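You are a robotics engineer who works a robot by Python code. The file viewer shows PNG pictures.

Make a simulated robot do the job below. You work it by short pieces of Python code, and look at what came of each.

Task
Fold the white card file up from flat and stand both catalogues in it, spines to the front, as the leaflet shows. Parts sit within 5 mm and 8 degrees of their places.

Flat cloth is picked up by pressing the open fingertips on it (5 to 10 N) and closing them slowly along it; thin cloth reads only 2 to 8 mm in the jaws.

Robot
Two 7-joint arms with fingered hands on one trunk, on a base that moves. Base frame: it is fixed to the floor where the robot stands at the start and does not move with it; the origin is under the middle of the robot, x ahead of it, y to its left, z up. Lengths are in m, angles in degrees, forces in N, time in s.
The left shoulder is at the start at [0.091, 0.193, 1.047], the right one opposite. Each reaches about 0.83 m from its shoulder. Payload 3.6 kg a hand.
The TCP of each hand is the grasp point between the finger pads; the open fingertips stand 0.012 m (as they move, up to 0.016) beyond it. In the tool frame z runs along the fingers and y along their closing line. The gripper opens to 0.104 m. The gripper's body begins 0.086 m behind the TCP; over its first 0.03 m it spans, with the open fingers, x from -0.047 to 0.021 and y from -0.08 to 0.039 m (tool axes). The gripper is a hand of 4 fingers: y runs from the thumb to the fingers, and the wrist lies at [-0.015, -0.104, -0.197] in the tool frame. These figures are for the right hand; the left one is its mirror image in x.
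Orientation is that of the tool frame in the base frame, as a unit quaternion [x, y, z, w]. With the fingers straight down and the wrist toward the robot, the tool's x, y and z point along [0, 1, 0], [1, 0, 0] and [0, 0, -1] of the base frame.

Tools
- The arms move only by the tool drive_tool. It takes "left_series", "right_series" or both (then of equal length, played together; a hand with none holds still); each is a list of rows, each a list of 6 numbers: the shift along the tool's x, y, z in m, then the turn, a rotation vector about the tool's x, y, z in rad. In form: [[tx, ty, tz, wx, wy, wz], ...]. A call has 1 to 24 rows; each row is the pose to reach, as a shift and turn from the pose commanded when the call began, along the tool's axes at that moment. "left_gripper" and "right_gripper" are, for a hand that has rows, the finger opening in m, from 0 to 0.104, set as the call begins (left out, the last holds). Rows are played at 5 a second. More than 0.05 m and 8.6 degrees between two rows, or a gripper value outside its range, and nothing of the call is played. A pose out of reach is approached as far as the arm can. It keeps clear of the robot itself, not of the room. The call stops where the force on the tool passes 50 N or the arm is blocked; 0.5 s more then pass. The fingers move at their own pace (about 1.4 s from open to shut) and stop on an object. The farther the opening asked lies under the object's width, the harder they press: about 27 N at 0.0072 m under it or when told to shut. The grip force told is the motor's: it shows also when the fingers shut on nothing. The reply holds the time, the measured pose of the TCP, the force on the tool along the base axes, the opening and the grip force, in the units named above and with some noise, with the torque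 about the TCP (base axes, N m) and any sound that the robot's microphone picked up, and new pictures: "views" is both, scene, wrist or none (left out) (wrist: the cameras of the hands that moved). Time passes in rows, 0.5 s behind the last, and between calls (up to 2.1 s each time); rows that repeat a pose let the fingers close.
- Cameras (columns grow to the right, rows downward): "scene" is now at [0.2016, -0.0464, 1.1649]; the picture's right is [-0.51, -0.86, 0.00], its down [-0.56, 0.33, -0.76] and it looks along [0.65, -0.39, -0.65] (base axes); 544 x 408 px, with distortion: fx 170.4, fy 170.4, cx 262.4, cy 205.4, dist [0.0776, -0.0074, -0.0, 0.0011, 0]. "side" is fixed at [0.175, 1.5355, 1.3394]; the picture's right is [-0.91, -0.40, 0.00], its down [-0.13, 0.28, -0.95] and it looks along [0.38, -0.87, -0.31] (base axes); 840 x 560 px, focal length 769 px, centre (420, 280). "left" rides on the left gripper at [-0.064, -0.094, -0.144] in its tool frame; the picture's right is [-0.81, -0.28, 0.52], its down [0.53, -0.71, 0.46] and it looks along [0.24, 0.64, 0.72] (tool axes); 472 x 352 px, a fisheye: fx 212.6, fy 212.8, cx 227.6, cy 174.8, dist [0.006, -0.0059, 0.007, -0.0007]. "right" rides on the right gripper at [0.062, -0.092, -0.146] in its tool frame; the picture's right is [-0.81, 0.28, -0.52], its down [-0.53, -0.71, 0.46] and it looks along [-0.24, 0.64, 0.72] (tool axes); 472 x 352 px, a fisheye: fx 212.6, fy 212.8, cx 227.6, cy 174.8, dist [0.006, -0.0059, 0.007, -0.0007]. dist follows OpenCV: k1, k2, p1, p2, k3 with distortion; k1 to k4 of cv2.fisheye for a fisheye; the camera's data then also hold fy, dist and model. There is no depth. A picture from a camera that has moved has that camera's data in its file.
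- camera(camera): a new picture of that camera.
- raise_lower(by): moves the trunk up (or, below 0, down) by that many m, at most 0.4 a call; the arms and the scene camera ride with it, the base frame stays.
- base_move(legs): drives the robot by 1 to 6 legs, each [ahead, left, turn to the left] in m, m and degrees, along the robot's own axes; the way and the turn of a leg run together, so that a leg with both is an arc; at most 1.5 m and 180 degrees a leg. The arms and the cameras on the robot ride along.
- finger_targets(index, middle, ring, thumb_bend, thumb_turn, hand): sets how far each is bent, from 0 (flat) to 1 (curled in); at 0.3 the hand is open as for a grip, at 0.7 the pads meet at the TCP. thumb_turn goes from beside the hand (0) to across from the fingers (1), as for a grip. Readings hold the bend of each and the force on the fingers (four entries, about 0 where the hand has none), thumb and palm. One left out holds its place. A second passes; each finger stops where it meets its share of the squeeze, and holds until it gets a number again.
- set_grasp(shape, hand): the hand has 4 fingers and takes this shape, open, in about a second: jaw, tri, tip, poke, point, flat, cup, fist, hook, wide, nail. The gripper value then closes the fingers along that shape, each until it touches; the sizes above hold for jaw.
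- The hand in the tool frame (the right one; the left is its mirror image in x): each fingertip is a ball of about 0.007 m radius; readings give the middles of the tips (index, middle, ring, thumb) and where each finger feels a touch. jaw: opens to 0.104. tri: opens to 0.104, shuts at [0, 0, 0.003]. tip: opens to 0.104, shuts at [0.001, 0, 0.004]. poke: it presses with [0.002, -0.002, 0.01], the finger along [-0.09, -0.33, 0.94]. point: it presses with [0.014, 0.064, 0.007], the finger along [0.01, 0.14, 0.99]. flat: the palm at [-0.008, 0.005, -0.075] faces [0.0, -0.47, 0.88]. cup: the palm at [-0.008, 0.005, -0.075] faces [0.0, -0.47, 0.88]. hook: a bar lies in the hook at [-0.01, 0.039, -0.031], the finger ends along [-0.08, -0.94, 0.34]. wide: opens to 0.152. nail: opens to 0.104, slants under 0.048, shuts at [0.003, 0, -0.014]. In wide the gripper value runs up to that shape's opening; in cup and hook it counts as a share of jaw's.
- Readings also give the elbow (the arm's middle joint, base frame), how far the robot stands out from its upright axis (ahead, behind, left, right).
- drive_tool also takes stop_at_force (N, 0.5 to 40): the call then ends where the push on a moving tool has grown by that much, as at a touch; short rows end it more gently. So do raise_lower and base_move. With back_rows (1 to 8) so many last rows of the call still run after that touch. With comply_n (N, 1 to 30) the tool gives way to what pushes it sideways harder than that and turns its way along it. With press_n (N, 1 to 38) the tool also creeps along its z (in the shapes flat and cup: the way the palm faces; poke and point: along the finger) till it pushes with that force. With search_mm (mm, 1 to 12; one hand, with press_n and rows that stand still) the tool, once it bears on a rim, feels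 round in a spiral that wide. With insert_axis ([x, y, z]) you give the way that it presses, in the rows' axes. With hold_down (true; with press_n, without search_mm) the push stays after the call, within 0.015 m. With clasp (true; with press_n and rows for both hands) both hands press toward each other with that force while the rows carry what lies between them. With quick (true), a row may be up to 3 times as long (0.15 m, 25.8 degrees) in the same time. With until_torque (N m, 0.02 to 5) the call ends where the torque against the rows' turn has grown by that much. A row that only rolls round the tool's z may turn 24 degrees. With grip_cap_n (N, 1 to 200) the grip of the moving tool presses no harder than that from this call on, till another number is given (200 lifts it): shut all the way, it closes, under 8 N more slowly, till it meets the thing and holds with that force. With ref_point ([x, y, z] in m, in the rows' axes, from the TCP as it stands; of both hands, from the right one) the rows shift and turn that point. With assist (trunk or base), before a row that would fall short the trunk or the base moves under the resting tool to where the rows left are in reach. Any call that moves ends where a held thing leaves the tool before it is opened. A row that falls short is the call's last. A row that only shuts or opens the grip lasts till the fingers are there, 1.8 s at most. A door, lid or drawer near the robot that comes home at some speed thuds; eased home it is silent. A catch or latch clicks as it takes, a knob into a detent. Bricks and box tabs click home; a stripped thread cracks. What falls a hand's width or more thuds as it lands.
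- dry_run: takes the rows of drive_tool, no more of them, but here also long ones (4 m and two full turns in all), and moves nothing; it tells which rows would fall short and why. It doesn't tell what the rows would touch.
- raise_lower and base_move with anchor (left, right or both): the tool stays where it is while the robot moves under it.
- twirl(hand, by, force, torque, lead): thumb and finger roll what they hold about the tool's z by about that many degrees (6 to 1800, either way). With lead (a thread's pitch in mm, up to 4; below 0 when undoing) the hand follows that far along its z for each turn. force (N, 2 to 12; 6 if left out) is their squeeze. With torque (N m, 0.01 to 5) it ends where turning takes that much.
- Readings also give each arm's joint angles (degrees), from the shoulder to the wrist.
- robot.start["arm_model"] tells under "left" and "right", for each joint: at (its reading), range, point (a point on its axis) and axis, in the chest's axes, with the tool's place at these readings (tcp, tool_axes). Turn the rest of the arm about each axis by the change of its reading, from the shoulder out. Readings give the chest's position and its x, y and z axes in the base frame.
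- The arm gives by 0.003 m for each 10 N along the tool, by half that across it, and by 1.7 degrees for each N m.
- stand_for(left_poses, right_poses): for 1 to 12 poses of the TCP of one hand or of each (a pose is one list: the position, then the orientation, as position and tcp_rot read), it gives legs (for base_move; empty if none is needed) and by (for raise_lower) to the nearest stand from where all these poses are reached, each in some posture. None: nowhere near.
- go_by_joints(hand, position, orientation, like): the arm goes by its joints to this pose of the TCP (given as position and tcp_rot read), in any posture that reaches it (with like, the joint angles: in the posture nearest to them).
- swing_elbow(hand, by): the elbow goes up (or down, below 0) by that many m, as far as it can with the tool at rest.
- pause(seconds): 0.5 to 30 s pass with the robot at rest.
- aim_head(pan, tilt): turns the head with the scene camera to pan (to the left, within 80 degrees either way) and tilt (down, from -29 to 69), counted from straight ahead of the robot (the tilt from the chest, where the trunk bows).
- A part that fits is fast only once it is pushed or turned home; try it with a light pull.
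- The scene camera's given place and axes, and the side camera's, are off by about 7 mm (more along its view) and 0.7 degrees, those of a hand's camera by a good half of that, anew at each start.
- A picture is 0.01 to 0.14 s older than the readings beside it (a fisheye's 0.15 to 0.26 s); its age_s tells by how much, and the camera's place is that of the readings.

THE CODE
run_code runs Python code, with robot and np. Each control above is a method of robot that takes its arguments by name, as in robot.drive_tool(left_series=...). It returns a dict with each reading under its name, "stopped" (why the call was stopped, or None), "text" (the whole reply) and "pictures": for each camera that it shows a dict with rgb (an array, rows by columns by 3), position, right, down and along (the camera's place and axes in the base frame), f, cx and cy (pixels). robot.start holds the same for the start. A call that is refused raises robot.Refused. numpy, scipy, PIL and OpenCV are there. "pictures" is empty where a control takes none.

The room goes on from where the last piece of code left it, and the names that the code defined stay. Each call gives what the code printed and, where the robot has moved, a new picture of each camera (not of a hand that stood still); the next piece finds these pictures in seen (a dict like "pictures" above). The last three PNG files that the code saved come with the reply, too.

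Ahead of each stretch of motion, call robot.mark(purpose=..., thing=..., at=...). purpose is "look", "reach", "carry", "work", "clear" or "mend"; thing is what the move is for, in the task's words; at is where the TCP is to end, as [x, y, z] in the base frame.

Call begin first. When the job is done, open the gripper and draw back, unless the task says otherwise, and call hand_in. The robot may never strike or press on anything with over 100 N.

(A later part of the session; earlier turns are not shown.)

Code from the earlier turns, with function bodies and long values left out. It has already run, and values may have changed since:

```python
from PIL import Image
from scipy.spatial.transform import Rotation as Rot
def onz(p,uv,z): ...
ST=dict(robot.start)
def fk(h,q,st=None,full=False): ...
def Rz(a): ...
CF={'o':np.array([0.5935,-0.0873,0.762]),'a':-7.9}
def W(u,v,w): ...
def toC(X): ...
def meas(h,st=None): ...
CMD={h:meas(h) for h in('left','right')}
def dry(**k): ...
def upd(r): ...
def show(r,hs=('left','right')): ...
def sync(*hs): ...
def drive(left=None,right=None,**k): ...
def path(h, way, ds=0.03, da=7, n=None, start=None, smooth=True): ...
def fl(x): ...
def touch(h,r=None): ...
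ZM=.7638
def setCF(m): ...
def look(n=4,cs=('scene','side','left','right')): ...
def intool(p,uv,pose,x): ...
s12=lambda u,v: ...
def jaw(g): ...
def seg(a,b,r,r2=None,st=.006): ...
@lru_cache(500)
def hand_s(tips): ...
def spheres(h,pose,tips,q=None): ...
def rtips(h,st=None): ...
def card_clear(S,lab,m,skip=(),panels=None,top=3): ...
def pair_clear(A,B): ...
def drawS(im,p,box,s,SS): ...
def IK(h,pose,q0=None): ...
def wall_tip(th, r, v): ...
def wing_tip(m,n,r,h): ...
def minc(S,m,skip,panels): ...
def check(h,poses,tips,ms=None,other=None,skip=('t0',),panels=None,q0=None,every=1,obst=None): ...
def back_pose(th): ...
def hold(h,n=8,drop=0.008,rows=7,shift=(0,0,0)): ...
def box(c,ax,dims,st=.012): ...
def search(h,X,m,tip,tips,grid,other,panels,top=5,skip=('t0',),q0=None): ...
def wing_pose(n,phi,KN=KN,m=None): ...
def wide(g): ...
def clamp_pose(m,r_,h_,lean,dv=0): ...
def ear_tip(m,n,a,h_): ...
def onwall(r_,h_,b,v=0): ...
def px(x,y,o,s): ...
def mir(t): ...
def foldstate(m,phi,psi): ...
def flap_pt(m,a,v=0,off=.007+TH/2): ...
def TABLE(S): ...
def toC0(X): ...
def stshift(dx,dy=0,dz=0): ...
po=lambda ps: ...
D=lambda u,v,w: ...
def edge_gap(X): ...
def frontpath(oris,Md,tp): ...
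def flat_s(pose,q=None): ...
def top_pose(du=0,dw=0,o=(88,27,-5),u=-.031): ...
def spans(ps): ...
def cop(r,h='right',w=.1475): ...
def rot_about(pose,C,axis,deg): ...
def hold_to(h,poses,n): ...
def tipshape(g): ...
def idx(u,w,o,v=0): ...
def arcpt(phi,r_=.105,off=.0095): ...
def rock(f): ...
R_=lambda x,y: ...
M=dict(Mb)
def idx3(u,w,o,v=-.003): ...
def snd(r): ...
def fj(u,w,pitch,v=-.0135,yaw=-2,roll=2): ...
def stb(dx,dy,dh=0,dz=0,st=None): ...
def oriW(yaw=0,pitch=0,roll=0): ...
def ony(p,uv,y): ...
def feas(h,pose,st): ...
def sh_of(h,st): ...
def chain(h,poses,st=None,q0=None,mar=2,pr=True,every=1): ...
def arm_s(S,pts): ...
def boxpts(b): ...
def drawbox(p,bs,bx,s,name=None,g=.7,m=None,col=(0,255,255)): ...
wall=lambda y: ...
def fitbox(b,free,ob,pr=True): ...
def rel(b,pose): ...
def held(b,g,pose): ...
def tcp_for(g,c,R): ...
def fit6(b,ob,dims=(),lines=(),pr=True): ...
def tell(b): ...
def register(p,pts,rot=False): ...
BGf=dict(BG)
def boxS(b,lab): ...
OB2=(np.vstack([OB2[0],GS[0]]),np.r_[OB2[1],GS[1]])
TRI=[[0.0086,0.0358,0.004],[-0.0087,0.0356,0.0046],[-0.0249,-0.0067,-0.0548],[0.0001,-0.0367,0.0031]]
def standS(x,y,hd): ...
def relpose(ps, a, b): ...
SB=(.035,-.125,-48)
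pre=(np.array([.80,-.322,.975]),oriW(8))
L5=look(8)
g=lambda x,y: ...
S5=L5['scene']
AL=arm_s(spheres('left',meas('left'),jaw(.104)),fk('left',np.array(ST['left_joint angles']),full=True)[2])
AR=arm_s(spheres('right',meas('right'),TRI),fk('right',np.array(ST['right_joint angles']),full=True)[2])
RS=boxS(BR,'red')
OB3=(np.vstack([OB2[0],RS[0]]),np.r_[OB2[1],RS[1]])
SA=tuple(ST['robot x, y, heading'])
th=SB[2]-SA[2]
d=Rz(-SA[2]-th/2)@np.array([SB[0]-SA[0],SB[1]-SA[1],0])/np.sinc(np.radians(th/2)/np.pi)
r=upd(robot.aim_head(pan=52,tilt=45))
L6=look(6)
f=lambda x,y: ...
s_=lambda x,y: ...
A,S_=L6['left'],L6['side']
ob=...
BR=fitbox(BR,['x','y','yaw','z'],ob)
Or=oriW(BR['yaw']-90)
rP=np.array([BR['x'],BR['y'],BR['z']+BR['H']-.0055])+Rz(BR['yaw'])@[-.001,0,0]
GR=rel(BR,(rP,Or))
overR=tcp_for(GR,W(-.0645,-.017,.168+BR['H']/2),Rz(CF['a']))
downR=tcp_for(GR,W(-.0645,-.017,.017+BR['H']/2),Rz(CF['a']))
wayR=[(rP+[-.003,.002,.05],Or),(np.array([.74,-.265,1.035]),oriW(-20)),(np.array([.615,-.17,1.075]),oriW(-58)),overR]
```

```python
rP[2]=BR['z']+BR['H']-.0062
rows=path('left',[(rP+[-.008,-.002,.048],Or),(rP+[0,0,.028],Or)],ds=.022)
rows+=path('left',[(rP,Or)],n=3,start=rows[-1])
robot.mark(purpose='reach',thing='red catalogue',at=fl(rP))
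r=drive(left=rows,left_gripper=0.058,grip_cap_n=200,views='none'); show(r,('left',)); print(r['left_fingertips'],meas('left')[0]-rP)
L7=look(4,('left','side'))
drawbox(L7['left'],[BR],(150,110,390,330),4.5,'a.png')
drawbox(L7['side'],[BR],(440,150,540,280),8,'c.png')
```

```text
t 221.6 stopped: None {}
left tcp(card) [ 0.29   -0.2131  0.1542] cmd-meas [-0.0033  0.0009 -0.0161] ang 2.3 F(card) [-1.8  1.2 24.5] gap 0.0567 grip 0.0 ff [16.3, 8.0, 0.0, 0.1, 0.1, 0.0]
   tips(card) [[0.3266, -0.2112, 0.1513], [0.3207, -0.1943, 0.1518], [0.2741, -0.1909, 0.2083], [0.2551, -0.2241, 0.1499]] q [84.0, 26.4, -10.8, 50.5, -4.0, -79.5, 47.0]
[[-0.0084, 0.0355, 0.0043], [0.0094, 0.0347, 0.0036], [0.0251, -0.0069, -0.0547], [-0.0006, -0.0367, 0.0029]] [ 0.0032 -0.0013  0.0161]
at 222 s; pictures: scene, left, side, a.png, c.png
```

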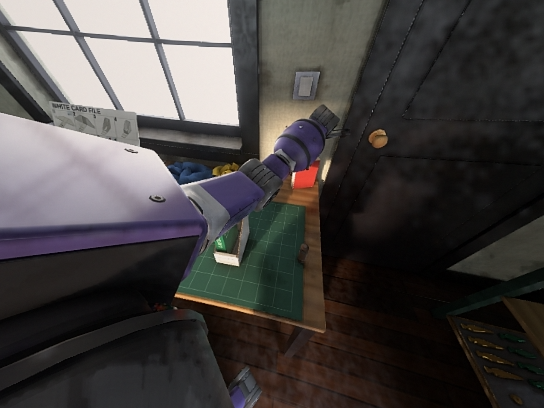

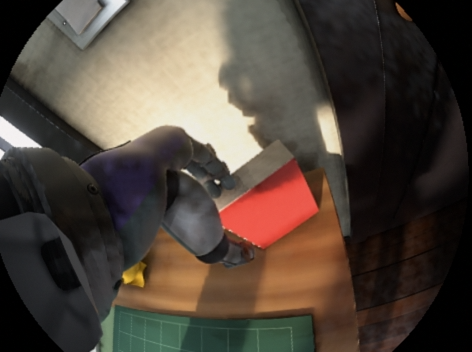

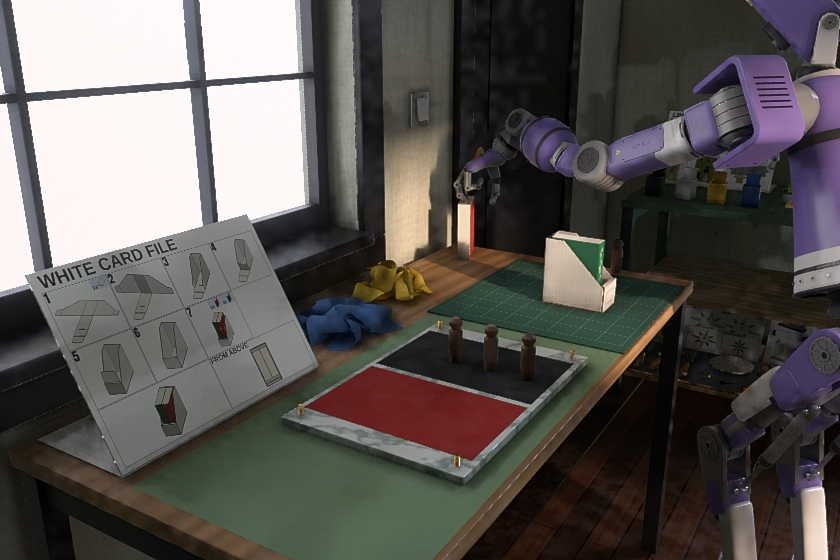

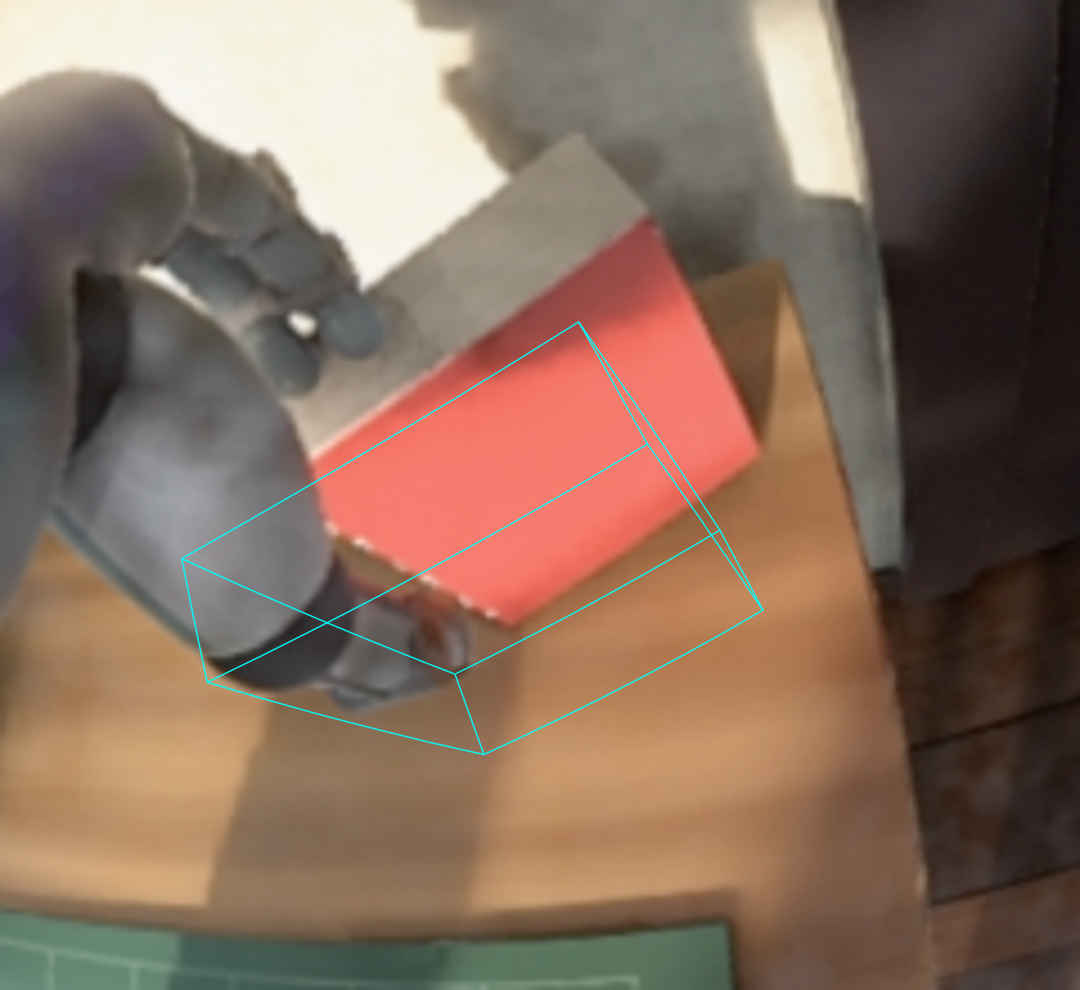

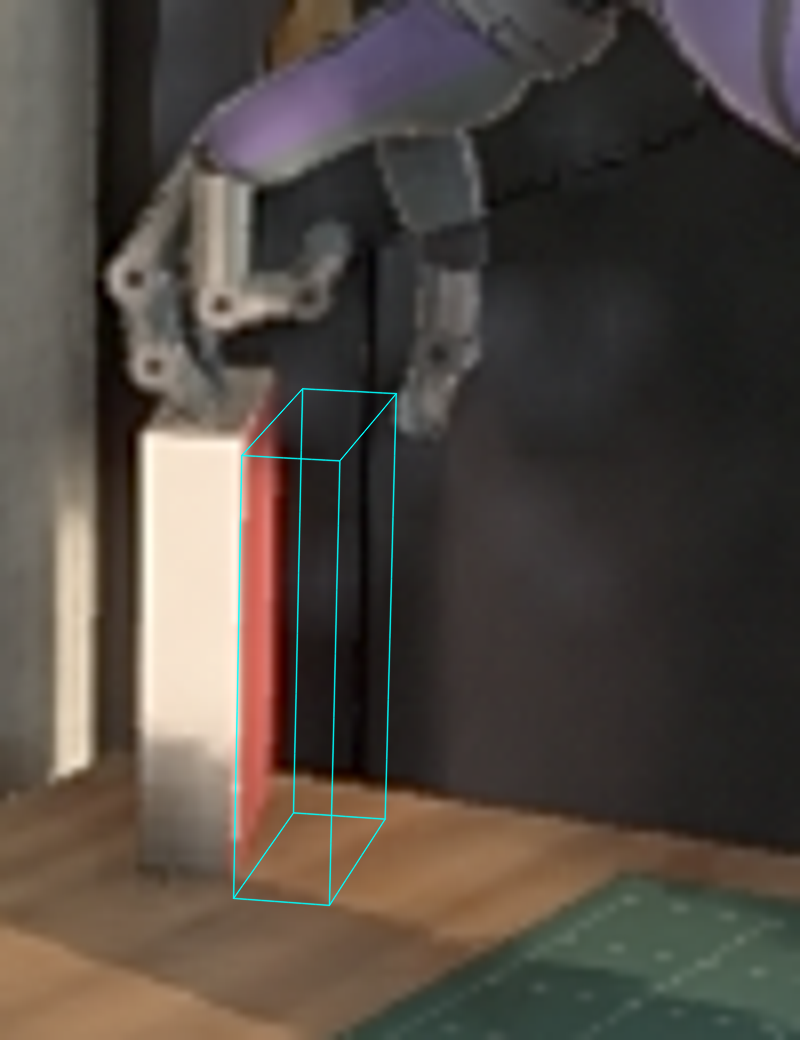

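```python
A,S_=L7['left'],L7['side']
ob=[(A,(-1,-1,1),f(578,132)),(A,(-1,1,1),f(652,216)),(A,(-1,1,-1),f(762,455)),(A,(1,1,-1),f(514,630)),
    (S_,(1,-1,1),s_(143,432)),(S_,(1,1,1),s_(242,435)),(S_,(-1,1,1),s_(277,370)),(S_,(1,-1,-1),s_(138,870)),(S_,(1,1,-1),s_(236,875))]
BR0=dict(BR); b=dict(BR); b.update(x=.86,y=-.33,yaw=105)
BR=fitbox(b,['x','y','yaw'],ob); print(BR)
b6=fit6(BR,ob); print(b6['x'],b6['y'],b6['z'],np.degrees(Rot.from_matrix(b6['R']@Rz(BR['yaw']).T).as_rotvec()))
print(fitbox(BR,['x','y','yaw'],ob[:4]))
drawbox(A,[BR],(195,125,335,265),7.5,'a.png')
Ln=look(6,('side','scene'))
dif=np.abs(Ln['side']['rgb'].astype(int)-L6['side']['rgb'].astype(int)).max(2)
Image.fromarray(np.clip(dif*4,0,255).astype(np.uint8)).save('b.png')
drawbox(Ln['side'],[BR,BGf],(430,160,650,330),4.9,'c.png',m=M)
print(touch('left'), ST['robot x, y, heading'])
```

```text
res [-0.1 -0.  -0.1 -0.8  0.6  0.8 -0.4  0.1  0.2  0.2  0.   0.3 -0.   0.1  0.1  0.1 -0.2  0. ]
{'x': 0.8693419744471473, 'y': -0.3331619872070508, 'yaw': 103.8181103002129, 'z': 0.7616482124005132, 'D': 0.1038, 'T': 0.0315, 'H': 0.1465}
res [-0.2  0.1 -0.  -0.5  0.4  0.4 -0.4 -0.2  0.5  0.2  0.3  0.3  0.1  0.1 -0.   0.  -0.4  0. ]
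0.8693137951706384 -0.33313034611743275 0.7618280483356258 [-0.0026 -0.461   0.1886]
res [-0.1  0.  -0.1 -0.8  0.6  0.9 -0.3  0.1]
{'x': 0.869286817199807, 'y': -0.33314414656393015, 'yaw': 103.85953136706462, 'z': 0.7616482124005132, 'D': 0.1038, 'T': 0.0315, 'H': 0.1465}
[[0.3291, -0.2138, 0.1442], [0.3196, -0.191, 0.1451], None, None] [0.0328, -0.1223, -48.7]
at 222 s; pictures: a.png, b.png, c.png
```

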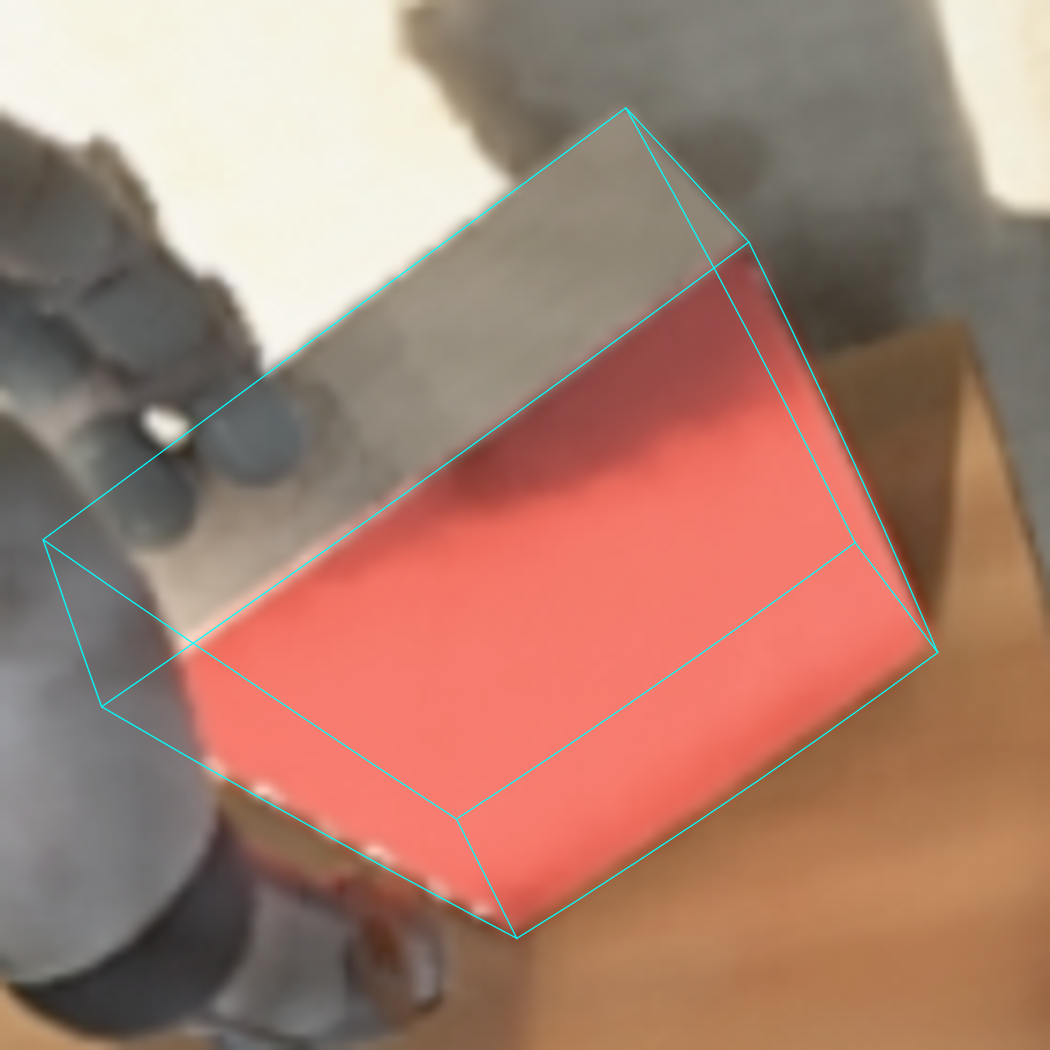

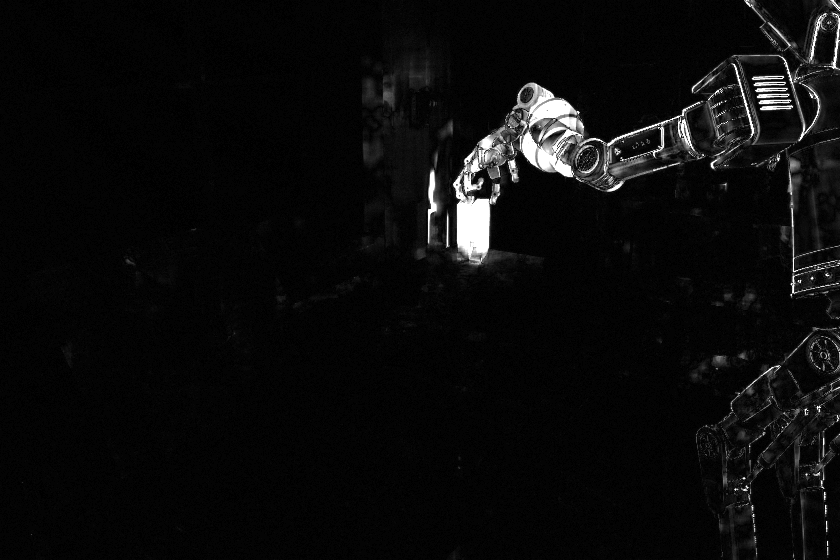

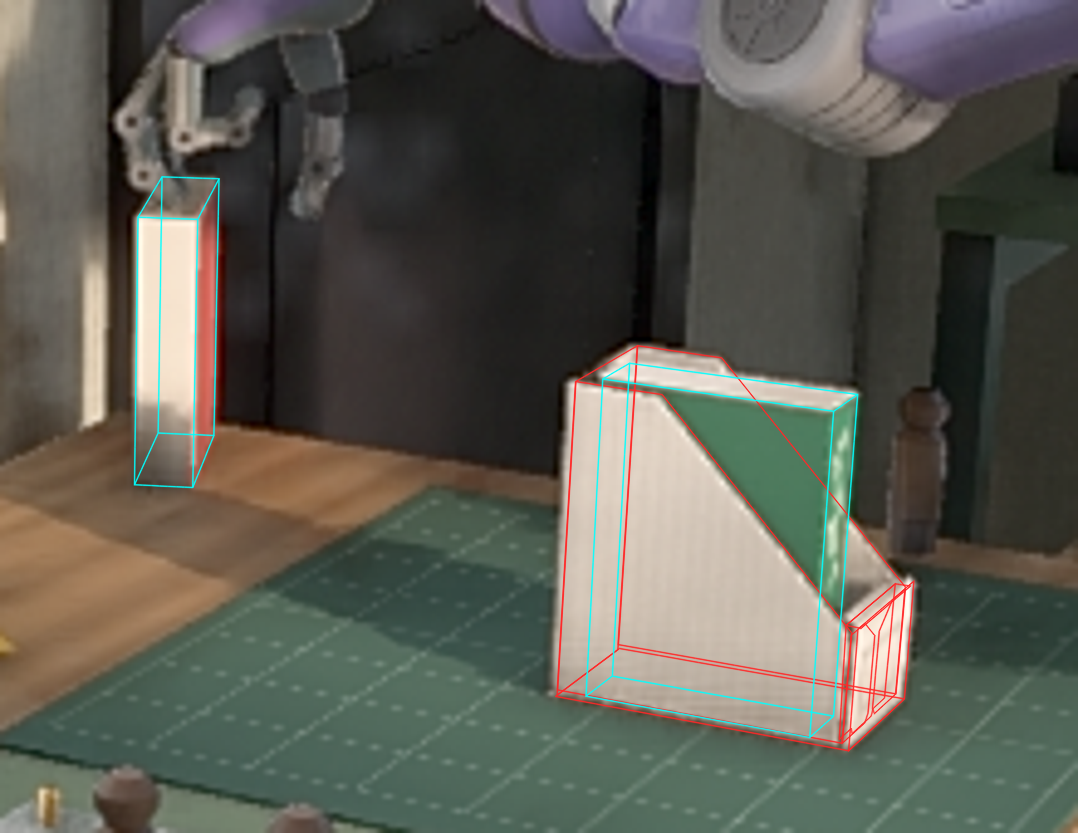

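```python
Or=oriW(BR['yaw']-90); rP=np.array([BR['x'],BR['y'],BR['z']+BR['H']-.0062])+Rz(BR['yaw'])@[-.001,0,0]
GR=rel(BR,(rP,Or))
overR=tcp_for(GR,W(-.0645,-.017,.168+BR['H']/2),Rz(CF['a'])); downR=tcp_for(GR,W(-.0645,-.017,.017+BR['H']/2),Rz(CF['a']))
x0,y0,h0=SA=tuple(ST['robot x, y, heading'])
RP=[(rP+[0,0,.035],Or),(rP,Or),(rP+[-.003,.002,.05],Or),(np.array([.77,-.28,1.04]),oriW(-16)),(np.array([.63,-.18,1.078]),oriW(-56)),overR,(downR[0]+[0,0,.07],downR[1]),downR]
for SB in(SA,(.068,-.14,-49),(.06,-.145,-52),(.05,-.15,-55)):
    print(SB); cc=chain('left',RP,standS(*SB))
    print([pair_clear(arm_s(spheres('left',p_,TRI),c_[1]),OB2)[:2] for p_,c_ in zip(RP,cc)])
```

```text
(0.0328, -0.1223, -48.7)
0 NO 0.009 2.5 [106  21 -12  11 -12 -63  51] elb [ 0.5  -0.2   1.15] d 0.603
1 NO 0.011 3.0 [103  21 -13  11 -11 -59  53] elb [ 0.49 -0.2   1.14] d 0.603
2 NO 0.007 1.8 [108  21 -11  11 -13 -65  49] elb [ 0.5  -0.2   1.16] d 0.603
3 OK [  80   36   -2   82   16 -101   20] elb [ 0.5  -0.09  1.05] d 0.493
4 OK [  55   52   23  114   63 -113    3] elb [0.49 0.04 1.03] d 0.376
5 OK [  15   57   63  126  108 -113  -23] elb [0.42 0.15 1.03] d 0.327
6 OK [   9   45   59  128   97 -110  -34] elb [0.37 0.15 0.98] d 0.315
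7 OK [   4   36   54  127   87 -105  -46] elb [0.32 0.15 0.96] d 0.321
[(214, 'arm'), (201, 'arm'), (218, 'arm'), (88, 'arm'), (79, 'arm'), (148, 't3'), (67, 't3'), (-3, 't3')]
(0.068, -0.14, -49)
0 OK [ 91  26 -11  43  -6 -82  49] elb [ 0.53 -0.18  1.08] d 0.58
1 OK [ 88  25 -11  40  -6 -77  51] elb [ 0.53 -0.18  1.07] d 0.584
2 OK [ 91  26 -11  46  -6 -85  48] elb [ 0.53 -0.18  1.08] d 0.576
3 OK [  74   43   -5   94   25 -105   29] elb [ 0.54 -0.07  1.05] d 0.453
4 OK [  46   55   31  123   69 -113    8] elb [0.51 0.05 1.03] d 0.34
5 OK [   6   54   74  132  114 -113  -21] elb [0.43 0.15 1.03] d 0.299
6 OK [   1   41   68  135  101 -111  -34] elb [0.37 0.15 0.98] d 0.286
7 OK [  -3   31   60  133   90 -106  -46] elb [0.32 0.14 0.95] d 0.292
[(151, 'arm'), (142, 'arm'), (150, 'arm'), (76, 'arm'), (85, 'arm'), (148, 't3'), (67, 't3'), (-3, 't3')]
(0.06, -0.145, -52)
0 OK [ 88  30  -9  45  -5 -82  48] elb [ 0.53 -0.19  1.08] d 0.577
1 OK [ 86  29  -9  42  -5 -78  50] elb [ 0.53 -0.19  1.06] d 0.581
2 OK [ 88  31  -9  48  -4 -85  47] elb [ 0.53 -0.18  1.08] d 0.572
3 OK [  70   50   -3   94   30 -103   31] elb [ 0.54 -0.06  1.05] d 0.452
4 OK [  39   56   40  122   70 -113    6] elb [0.5  0.04 1.03] d 0.343
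5 OK [  -3   52   83  130  115 -113  -24] elb [0.41 0.15 1.03] d 0.308
6 OK [  -5   39   74  133  102 -110  -37] elb [0.36 0.14 0.99] d 0.295
7 OK [  -7   30   66  131   91 -105  -49] elb [0.31 0.14 0.96] d 0.301
[(150, 'arm'), (141, 'arm'), (149, 'arm'), (84, 'arm'), (81, 'arm'), (148, 't3'), (67, 't3'), (-3, 't3')]
(0.05, -0.15, -55)
0 OK [ 87  34  -7  45  -3 -82  47] elb [ 0.53 -0.19  1.08] d 0.576
1 OK [ 84  34  -7  43  -3 -77  49] elb [ 0.52 -0.19  1.06] d 0.58
2 OK [ 87  35  -7  48  -3 -85  46] elb [ 0.53 -0.19  1.08] d 0.572
3 OK [  66   49    7   94   26 -104   25] elb [ 0.53 -0.08  1.04] d 0.453
4 OK [  32   57   49  120   71 -113    3] elb [0.49 0.04 1.03] d 0.35
5 OK [ -10   50   90  127  115 -113  -28] elb [0.4  0.14 1.04] d 0.319
6 OK [ -10   38   80  130  104 -109  -40] elb [0.35 0.14 1.  ] d 0.307
7 OK [ -11   29   71  129   93 -104  -52] elb [0.3  0.13 0.97] d 0.313
[(153, 'arm'), (144, 'arm'), (152, 'arm'), (75, 'arm'), (76, 'arm'), (148, 't3'), (67, 't3'), (-3, 't3')]
at 222 s; pictures: none, as the robot has not moved
```

```python
P,O=CMD['left']; pm=meas('left')[0]
a=(np.array([P[0]+.001,P[1],pm[2]+.001]),O); b=(np.array([P[0]+.004,P[1]+.002,rP[2]+.042]),oriW(13))
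robot.mark(purpose='mend',thing='red catalogue',at=fl(rP+[0,0,.042]))
r=drive(left=path('left',[a],n=3)+path('left',[b],n=2,start=a),views='none'); show(r,('left',))
SB=(.068,-.14,-49); SA=tuple(ST['robot x, y, heading'])
d=Rz(-SA[2])@np.array([SB[0]-SA[0],SB[1]-SA[1],0]); print(d)
r=upd(robot.base_move(legs=[[float(d[0]),float(d[1]),0.0]])); sync('left','right'); show(r,('left',)); print(r['robot x, y, heading'],r['left_position'],rP)
L8=look(5,('left','side'))
drawbox(L8['left'],[BR],(195,150,345,290),7,'a.png')
drawbox(L8['side'],[BR],(430,150,530,280),8,'c.png')
```

```text
t 223.0 stopped: None {}
left tcp(card) [ 0.2896 -0.2101  0.1815] cmd-meas [ 0.0008  0.0003 -0.0014] ang 0.3 F(card) [-0.7  0.6 -0.1] gap 0.0576 grip 0.1 ff [0.0, 0.0, 0.0, 0.0, 0.0, 0.0]
   tips(card) [[0.3261, -0.2063, 0.1782], [0.3194, -0.1885, 0.1768], [0.2743, -0.1887, 0.2361], [0.2554, -0.2234, 0.1786]] q [89.2, 25.9, -10.8, 47.5, -5.1, -84.5, 47.7]
[0.0365 0.0148 0.    ]
t 224.4 stopped: None {}
left tcp(card) [ 0.328  -0.2242  0.1824] cmd-meas [0. 0. 0.] ang 0.0 F(card) [-0.2 -0.3  1. ] gap 0.0576 grip 0.1 ff [0.0, 0.1, 0.1, 0.0, 0.0, 0.1]
   tips(card) [[0.3646, -0.2204, 0.1791], [0.3578, -0.2027, 0.1777], [0.3127, -0.2028, 0.237], [0.2938, -0.2374, 0.1795]] q [89.2, 25.9, -10.8, 47.5, -5.1, -84.4, 47.7]
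[0.0691, -0.1425, -48.7] [0.8652, -0.3341, 0.9462] [ 0.8696 -0.3341  0.9019]
at 224 s; pictures: scene, right, left, side, a.png, c.png
```

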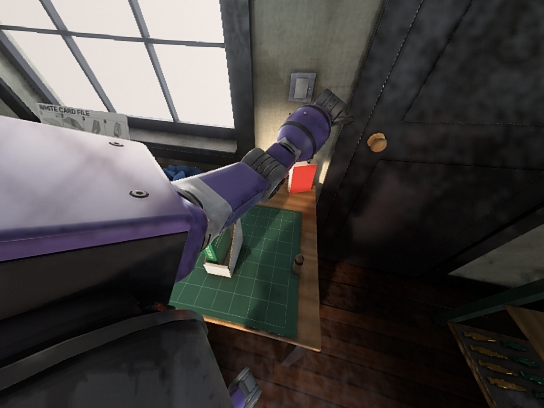

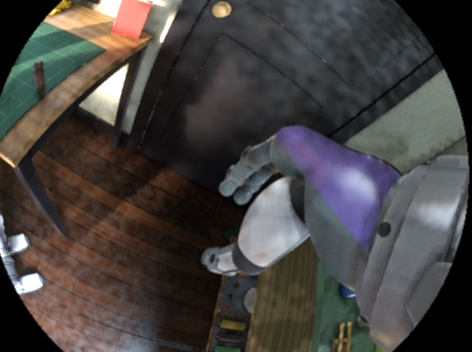

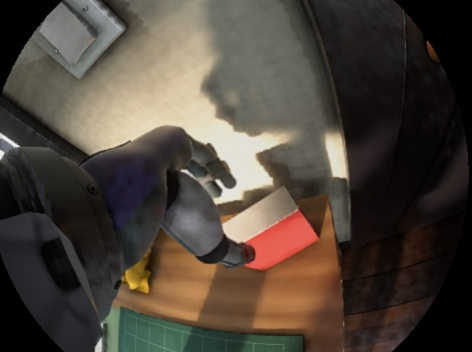

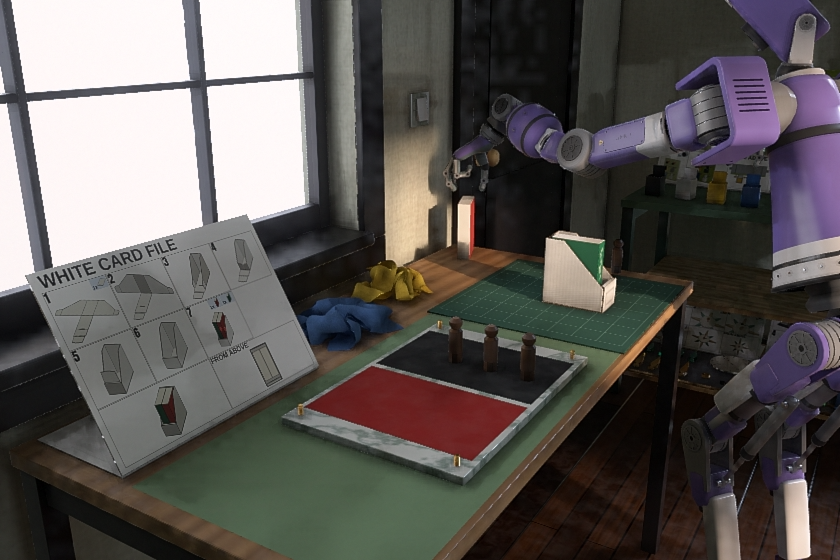

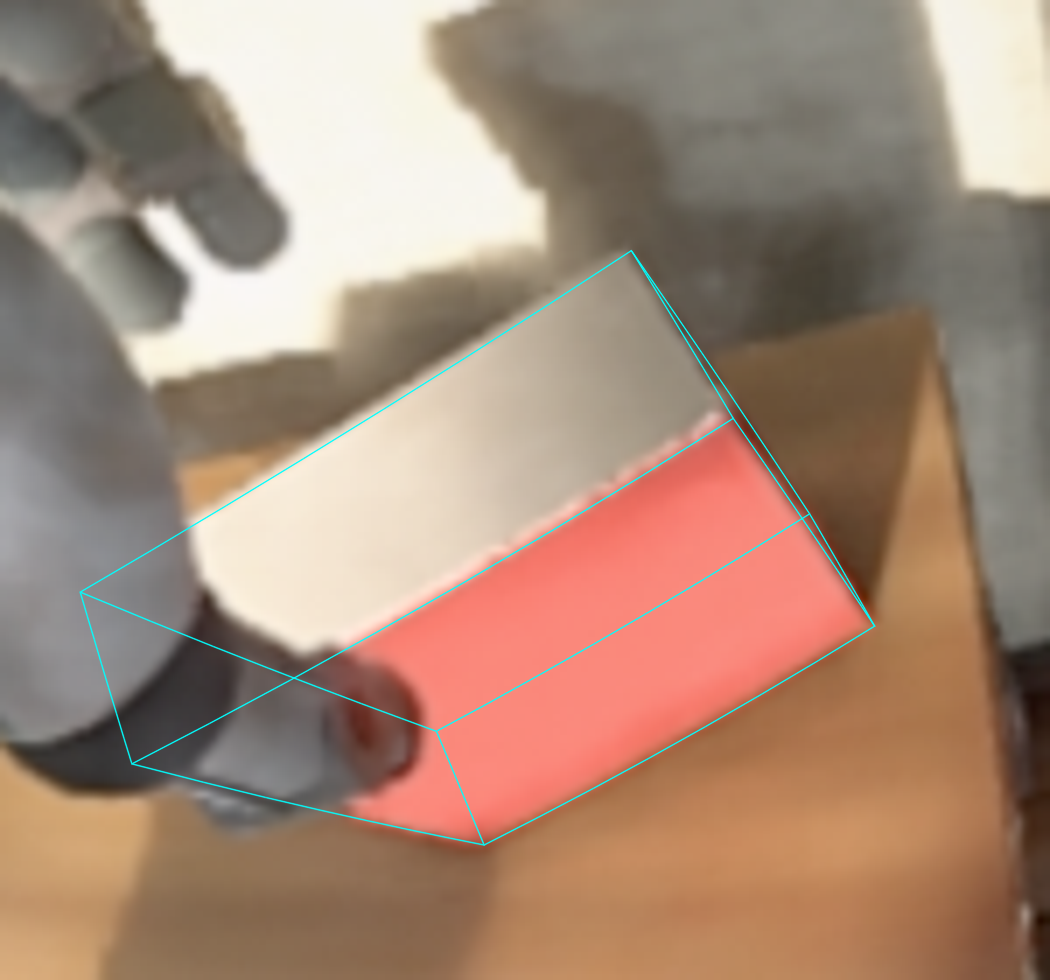

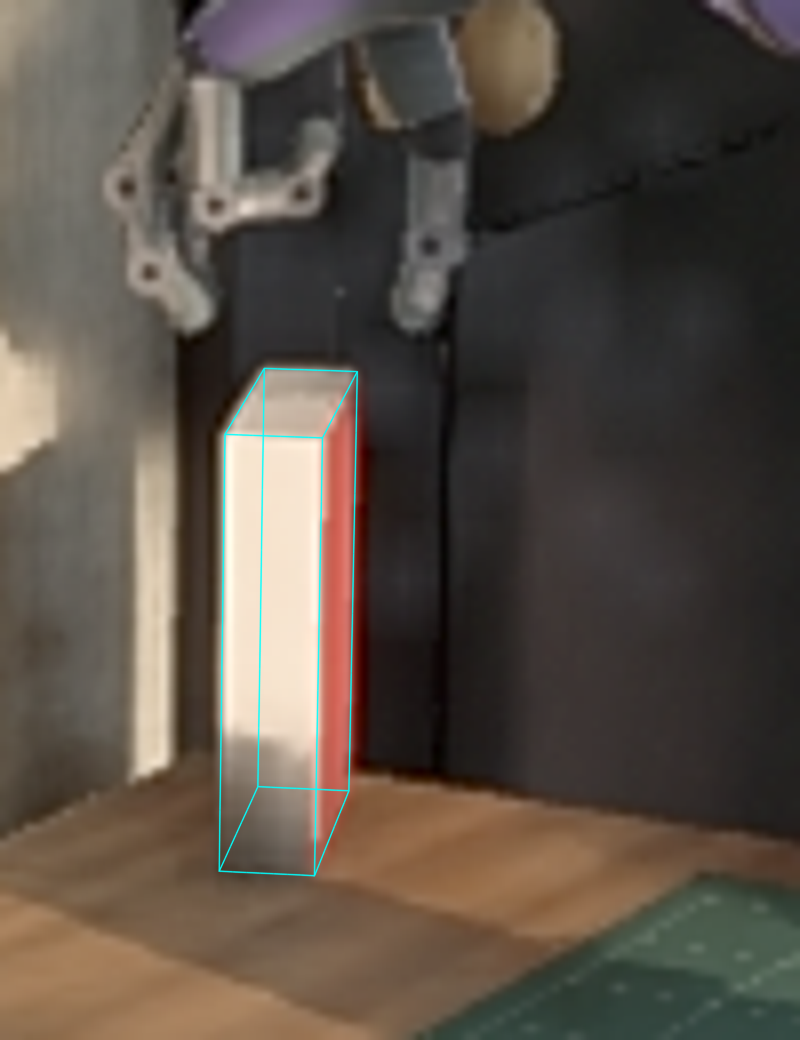

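```python
rP[2]=.9026; rP[:2]+=[.0003,.0002]
rows=path('left',[(rP+[0,0,.022],Or),(rP,Or)],ds=.008)
robot.mark(purpose='reach',thing='red catalogue',at=fl(rP))
r=drive(left=rows,stop_at_force=4,views='none'); show(r,('left',)); print(meas('left')[0]-rP)
L9=look(4,('left','side'))
drawbox(L9['left'],[BR],(195,150,345,290),7,'a.png')
drawbox(L9['side'],[BR],(430,150,530,280),8,'c.png')
```

```text
t 226.7 stopped: None {}
left tcp(card) [ 0.3329 -0.222   0.137 ] cmd-meas [-0.0002 -0.0014  0.0018] ang 0.3 F(card) [ 0.  -0.2  0. ] gap 0.0576 grip 0.1 ff [0.0, 0.1, 0.1, 0.0, 0.0, 0.0]
   tips(card) [[0.3694, -0.2176, 0.1336], [0.3623, -0.2, 0.1324], [0.3174, -0.2013, 0.1918], [0.2989, -0.2358, 0.134]] q [88.1, 24.7, -11.2, 41.1, -6.5, -78.0, 50.6]
[ 0.0004  0.0013 -0.0018]
at 227 s; pictures: scene, left, side, a.png, c.png
```

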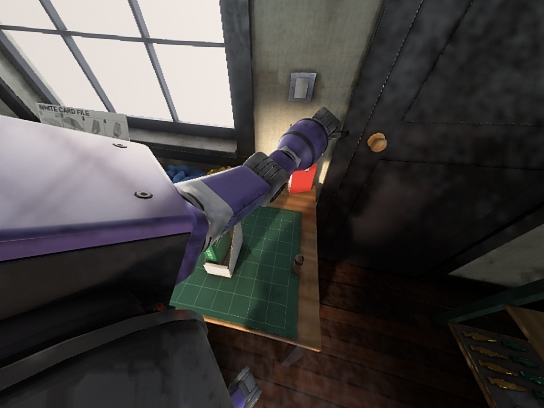

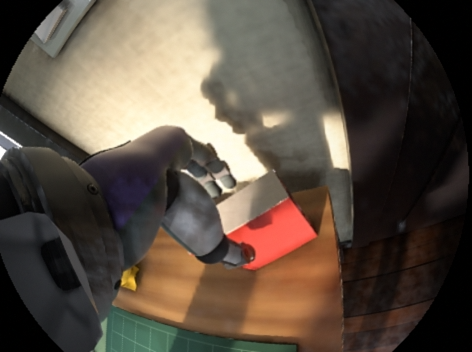

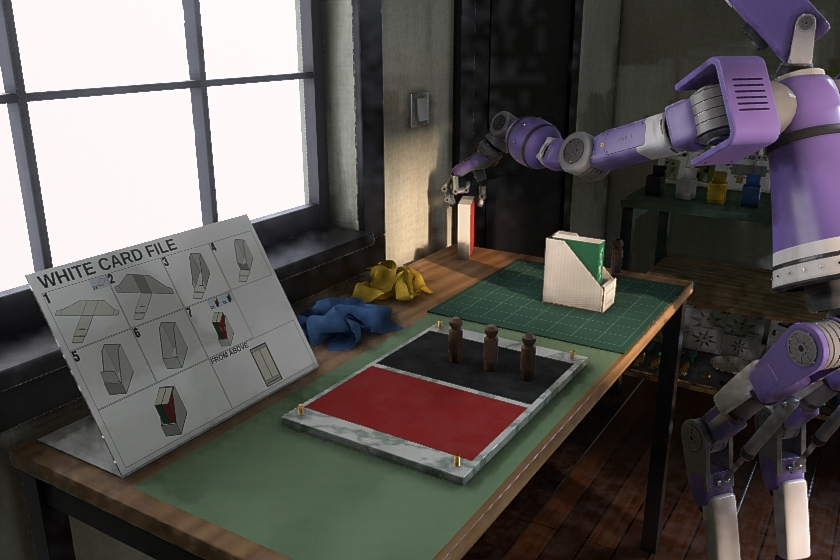

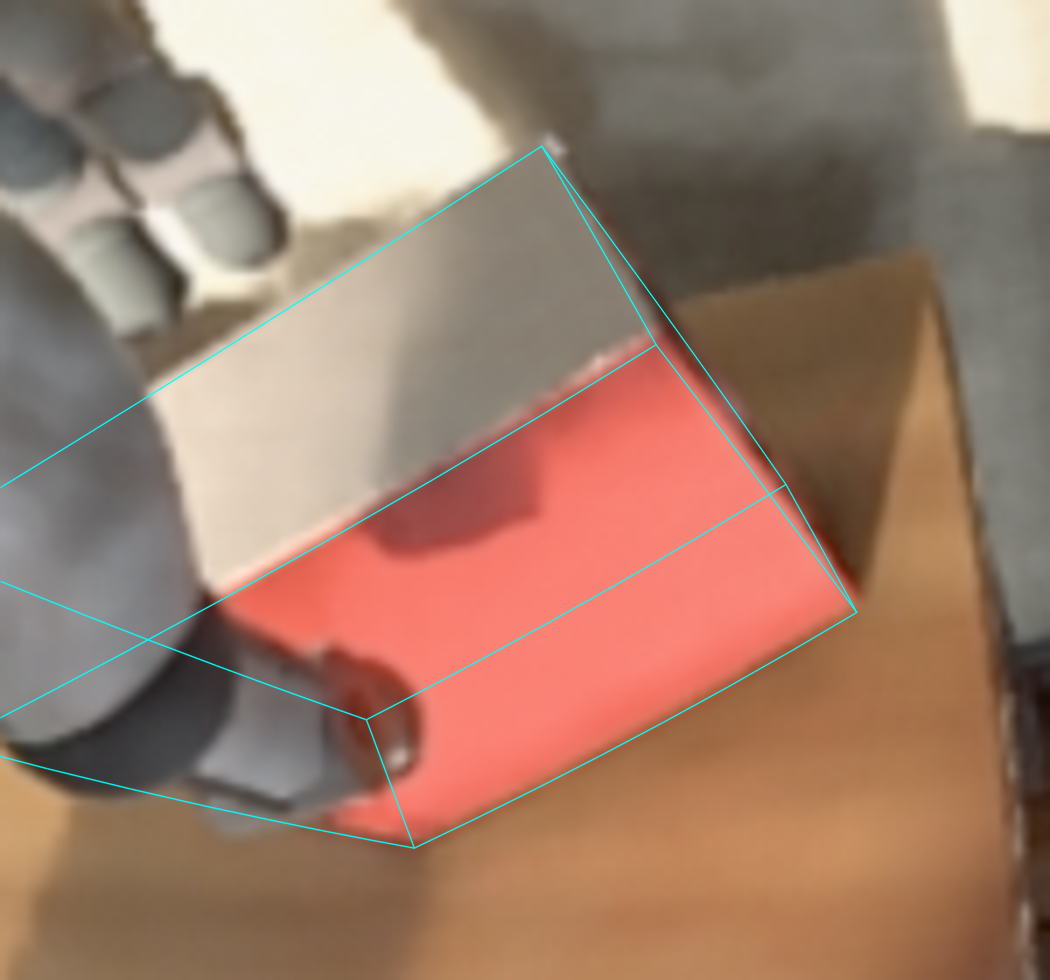

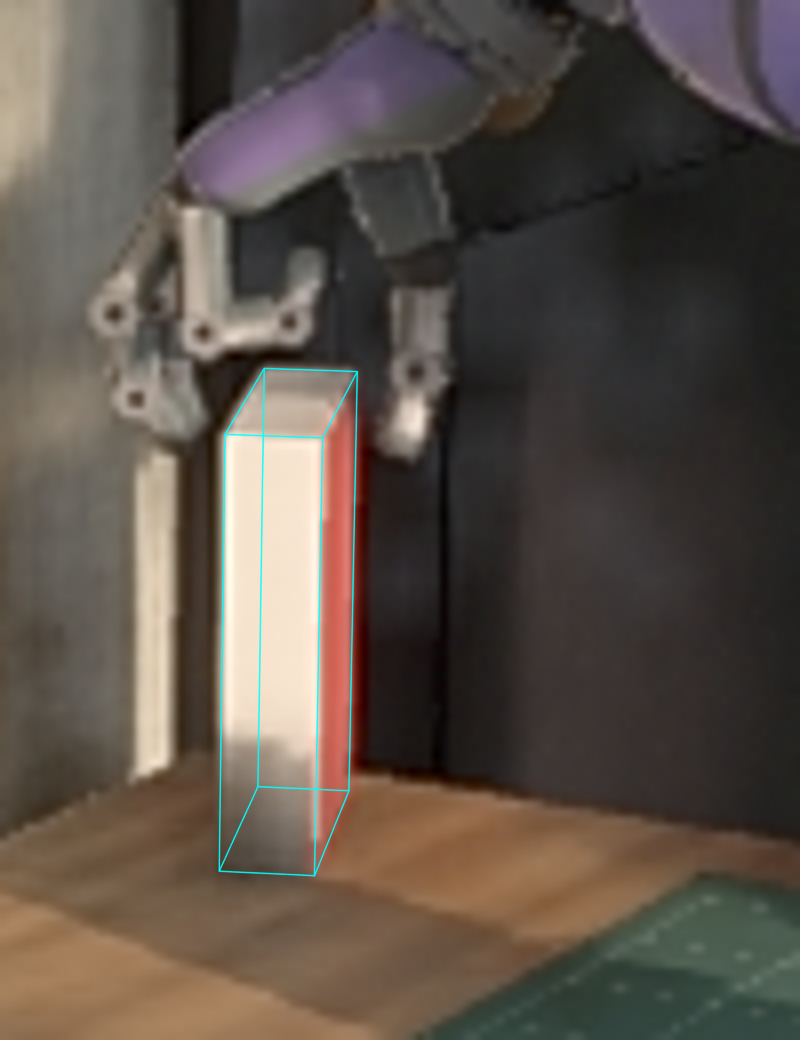

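```python
robot.mark(purpose='reach',thing='red catalogue',at=fl(rP))
r=drive(left=[CMD['left']],left_gripper=0.0,grip_cap_n=200,views='none'); show(r,('left',)); print(r['left_fingertips'],r['left_touch'],meas('left')[0]-rP)
La=look(5,('left','side'))
drawbox(La['left'],[BR],(195,150,345,290),7,'a.png')
GR=rel(BR,meas('left')); print(GR[0])
overR=tcp_for(GR,W(-.0645,-.017,.167+BR['H']/2),Rz(CF['a']))
w0=(rP+[-.004,.002,.05],Or)
wayR=[(np.array([.79,-.29,1.04]),oriW(-12)),(np.array([.64,-.19,1.080]),oriW(-54)),(overR[0]+[.03,-.025,.004],oriW(-87)),overR]
rows=path('left',[w0],n=3)+path('left',wayR[:-1],ds=.034,da=6.8,start=w0); rows+=path('left',[overR],n=3,start=rows[-1]); print(len(rows))
cc=chain('left',rows,every=4)
print([pair_clear(arm_s(spheres('left',p_,TRI),c_[1]),OB2)[0] for p_,c_ in zip(rows,cc)])
def heldS(b,g,ps):
    S=box([0,0,0],0,(b['D'],b['T'],b['H'])); h_=held(b,g,ps); S[:,:3]=S[:,:3]@h_['R'].T+[h_['x'],h_['y'],h_['z']+b['H']/2]; return S,np.array(['red']*len(S))
print([(pair_clear(heldS(BR,GR,p_),OB2)[0],card_clear(*heldS(BR,GR,p_),M,top=1)[0][1][0]) for p_ in rows[3:]])
```

```text
t 228.6 stopped: None {}
left tcp(card) [ 0.3329 -0.2215  0.1369] cmd-meas [-0.0003 -0.0019  0.0019] ang 0.3 F(card) [0.  1.2 0.9] gap 0.0243 grip 27.5 ff [12.8, 11.9, 0.1, 0.0, 24.6, 0.0]
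   tips(card) [[0.3535, -0.2226, 0.1324], [0.3475, -0.2059, 0.134], [0.3173, -0.201, 0.197], [0.3129, -0.2308, 0.1347]] q [88.1, 24.7, -11.2, 41.1, -6.5, -78.0, 50.6]
[[-0.0085, 0.0188, 0.0045], [0.0093, 0.0192, 0.003], [0.025, -0.007, -0.06], [-0.0015, -0.022, 0.0022]] [[-0.0094, 0.0152, 0.0035], [0.0092, 0.0157, 0.0027], None, [0.0, -0.0165, 0.0019]] [ 0.0005  0.0018 -0.0019]
[-0.001  -0.0014  0.0658]
21
0 OK [ 88  25 -11  44  -6 -81  50] elb [ 0.53 -0.18  1.07] d 0.578
4 OK [ 81  32  -7  74   5 -97  35] elb [ 0.54 -0.13  1.05] d 0.516
8 OK [  68   40    7  104   28 -112   16] elb [ 0.53 -0.06  1.02] d 0.418
12 OK [  50   54   26  121   66 -113   10] elb [0.52 0.04 1.03] d 0.346
16 OK [  24   56   56  130   96 -113   -7] elb [0.47 0.11 1.02] d 0.309
20 OK [   6   54   73  132  113 -113  -21] elb [0.43 0.15 1.03] d 0.296
[140, 142, 146, 114, 95, 84, 77, 63, 54, 53, 60, 70, 82, 89, 97, 105, 115, 127, 133, 140, 145]
[(339, 71), (320, 94), (301, 117), (282, 137), (258, 143), (233, 150), (210, 156), (188, 155), (164, 128), (139, 102), (114, 75), (89, 51), (66, 32), (47, 23), (32, 21), (27, 20), (22, 19), (18, 19)]
at 229 s; pictures: scene, left, side, a.png
```

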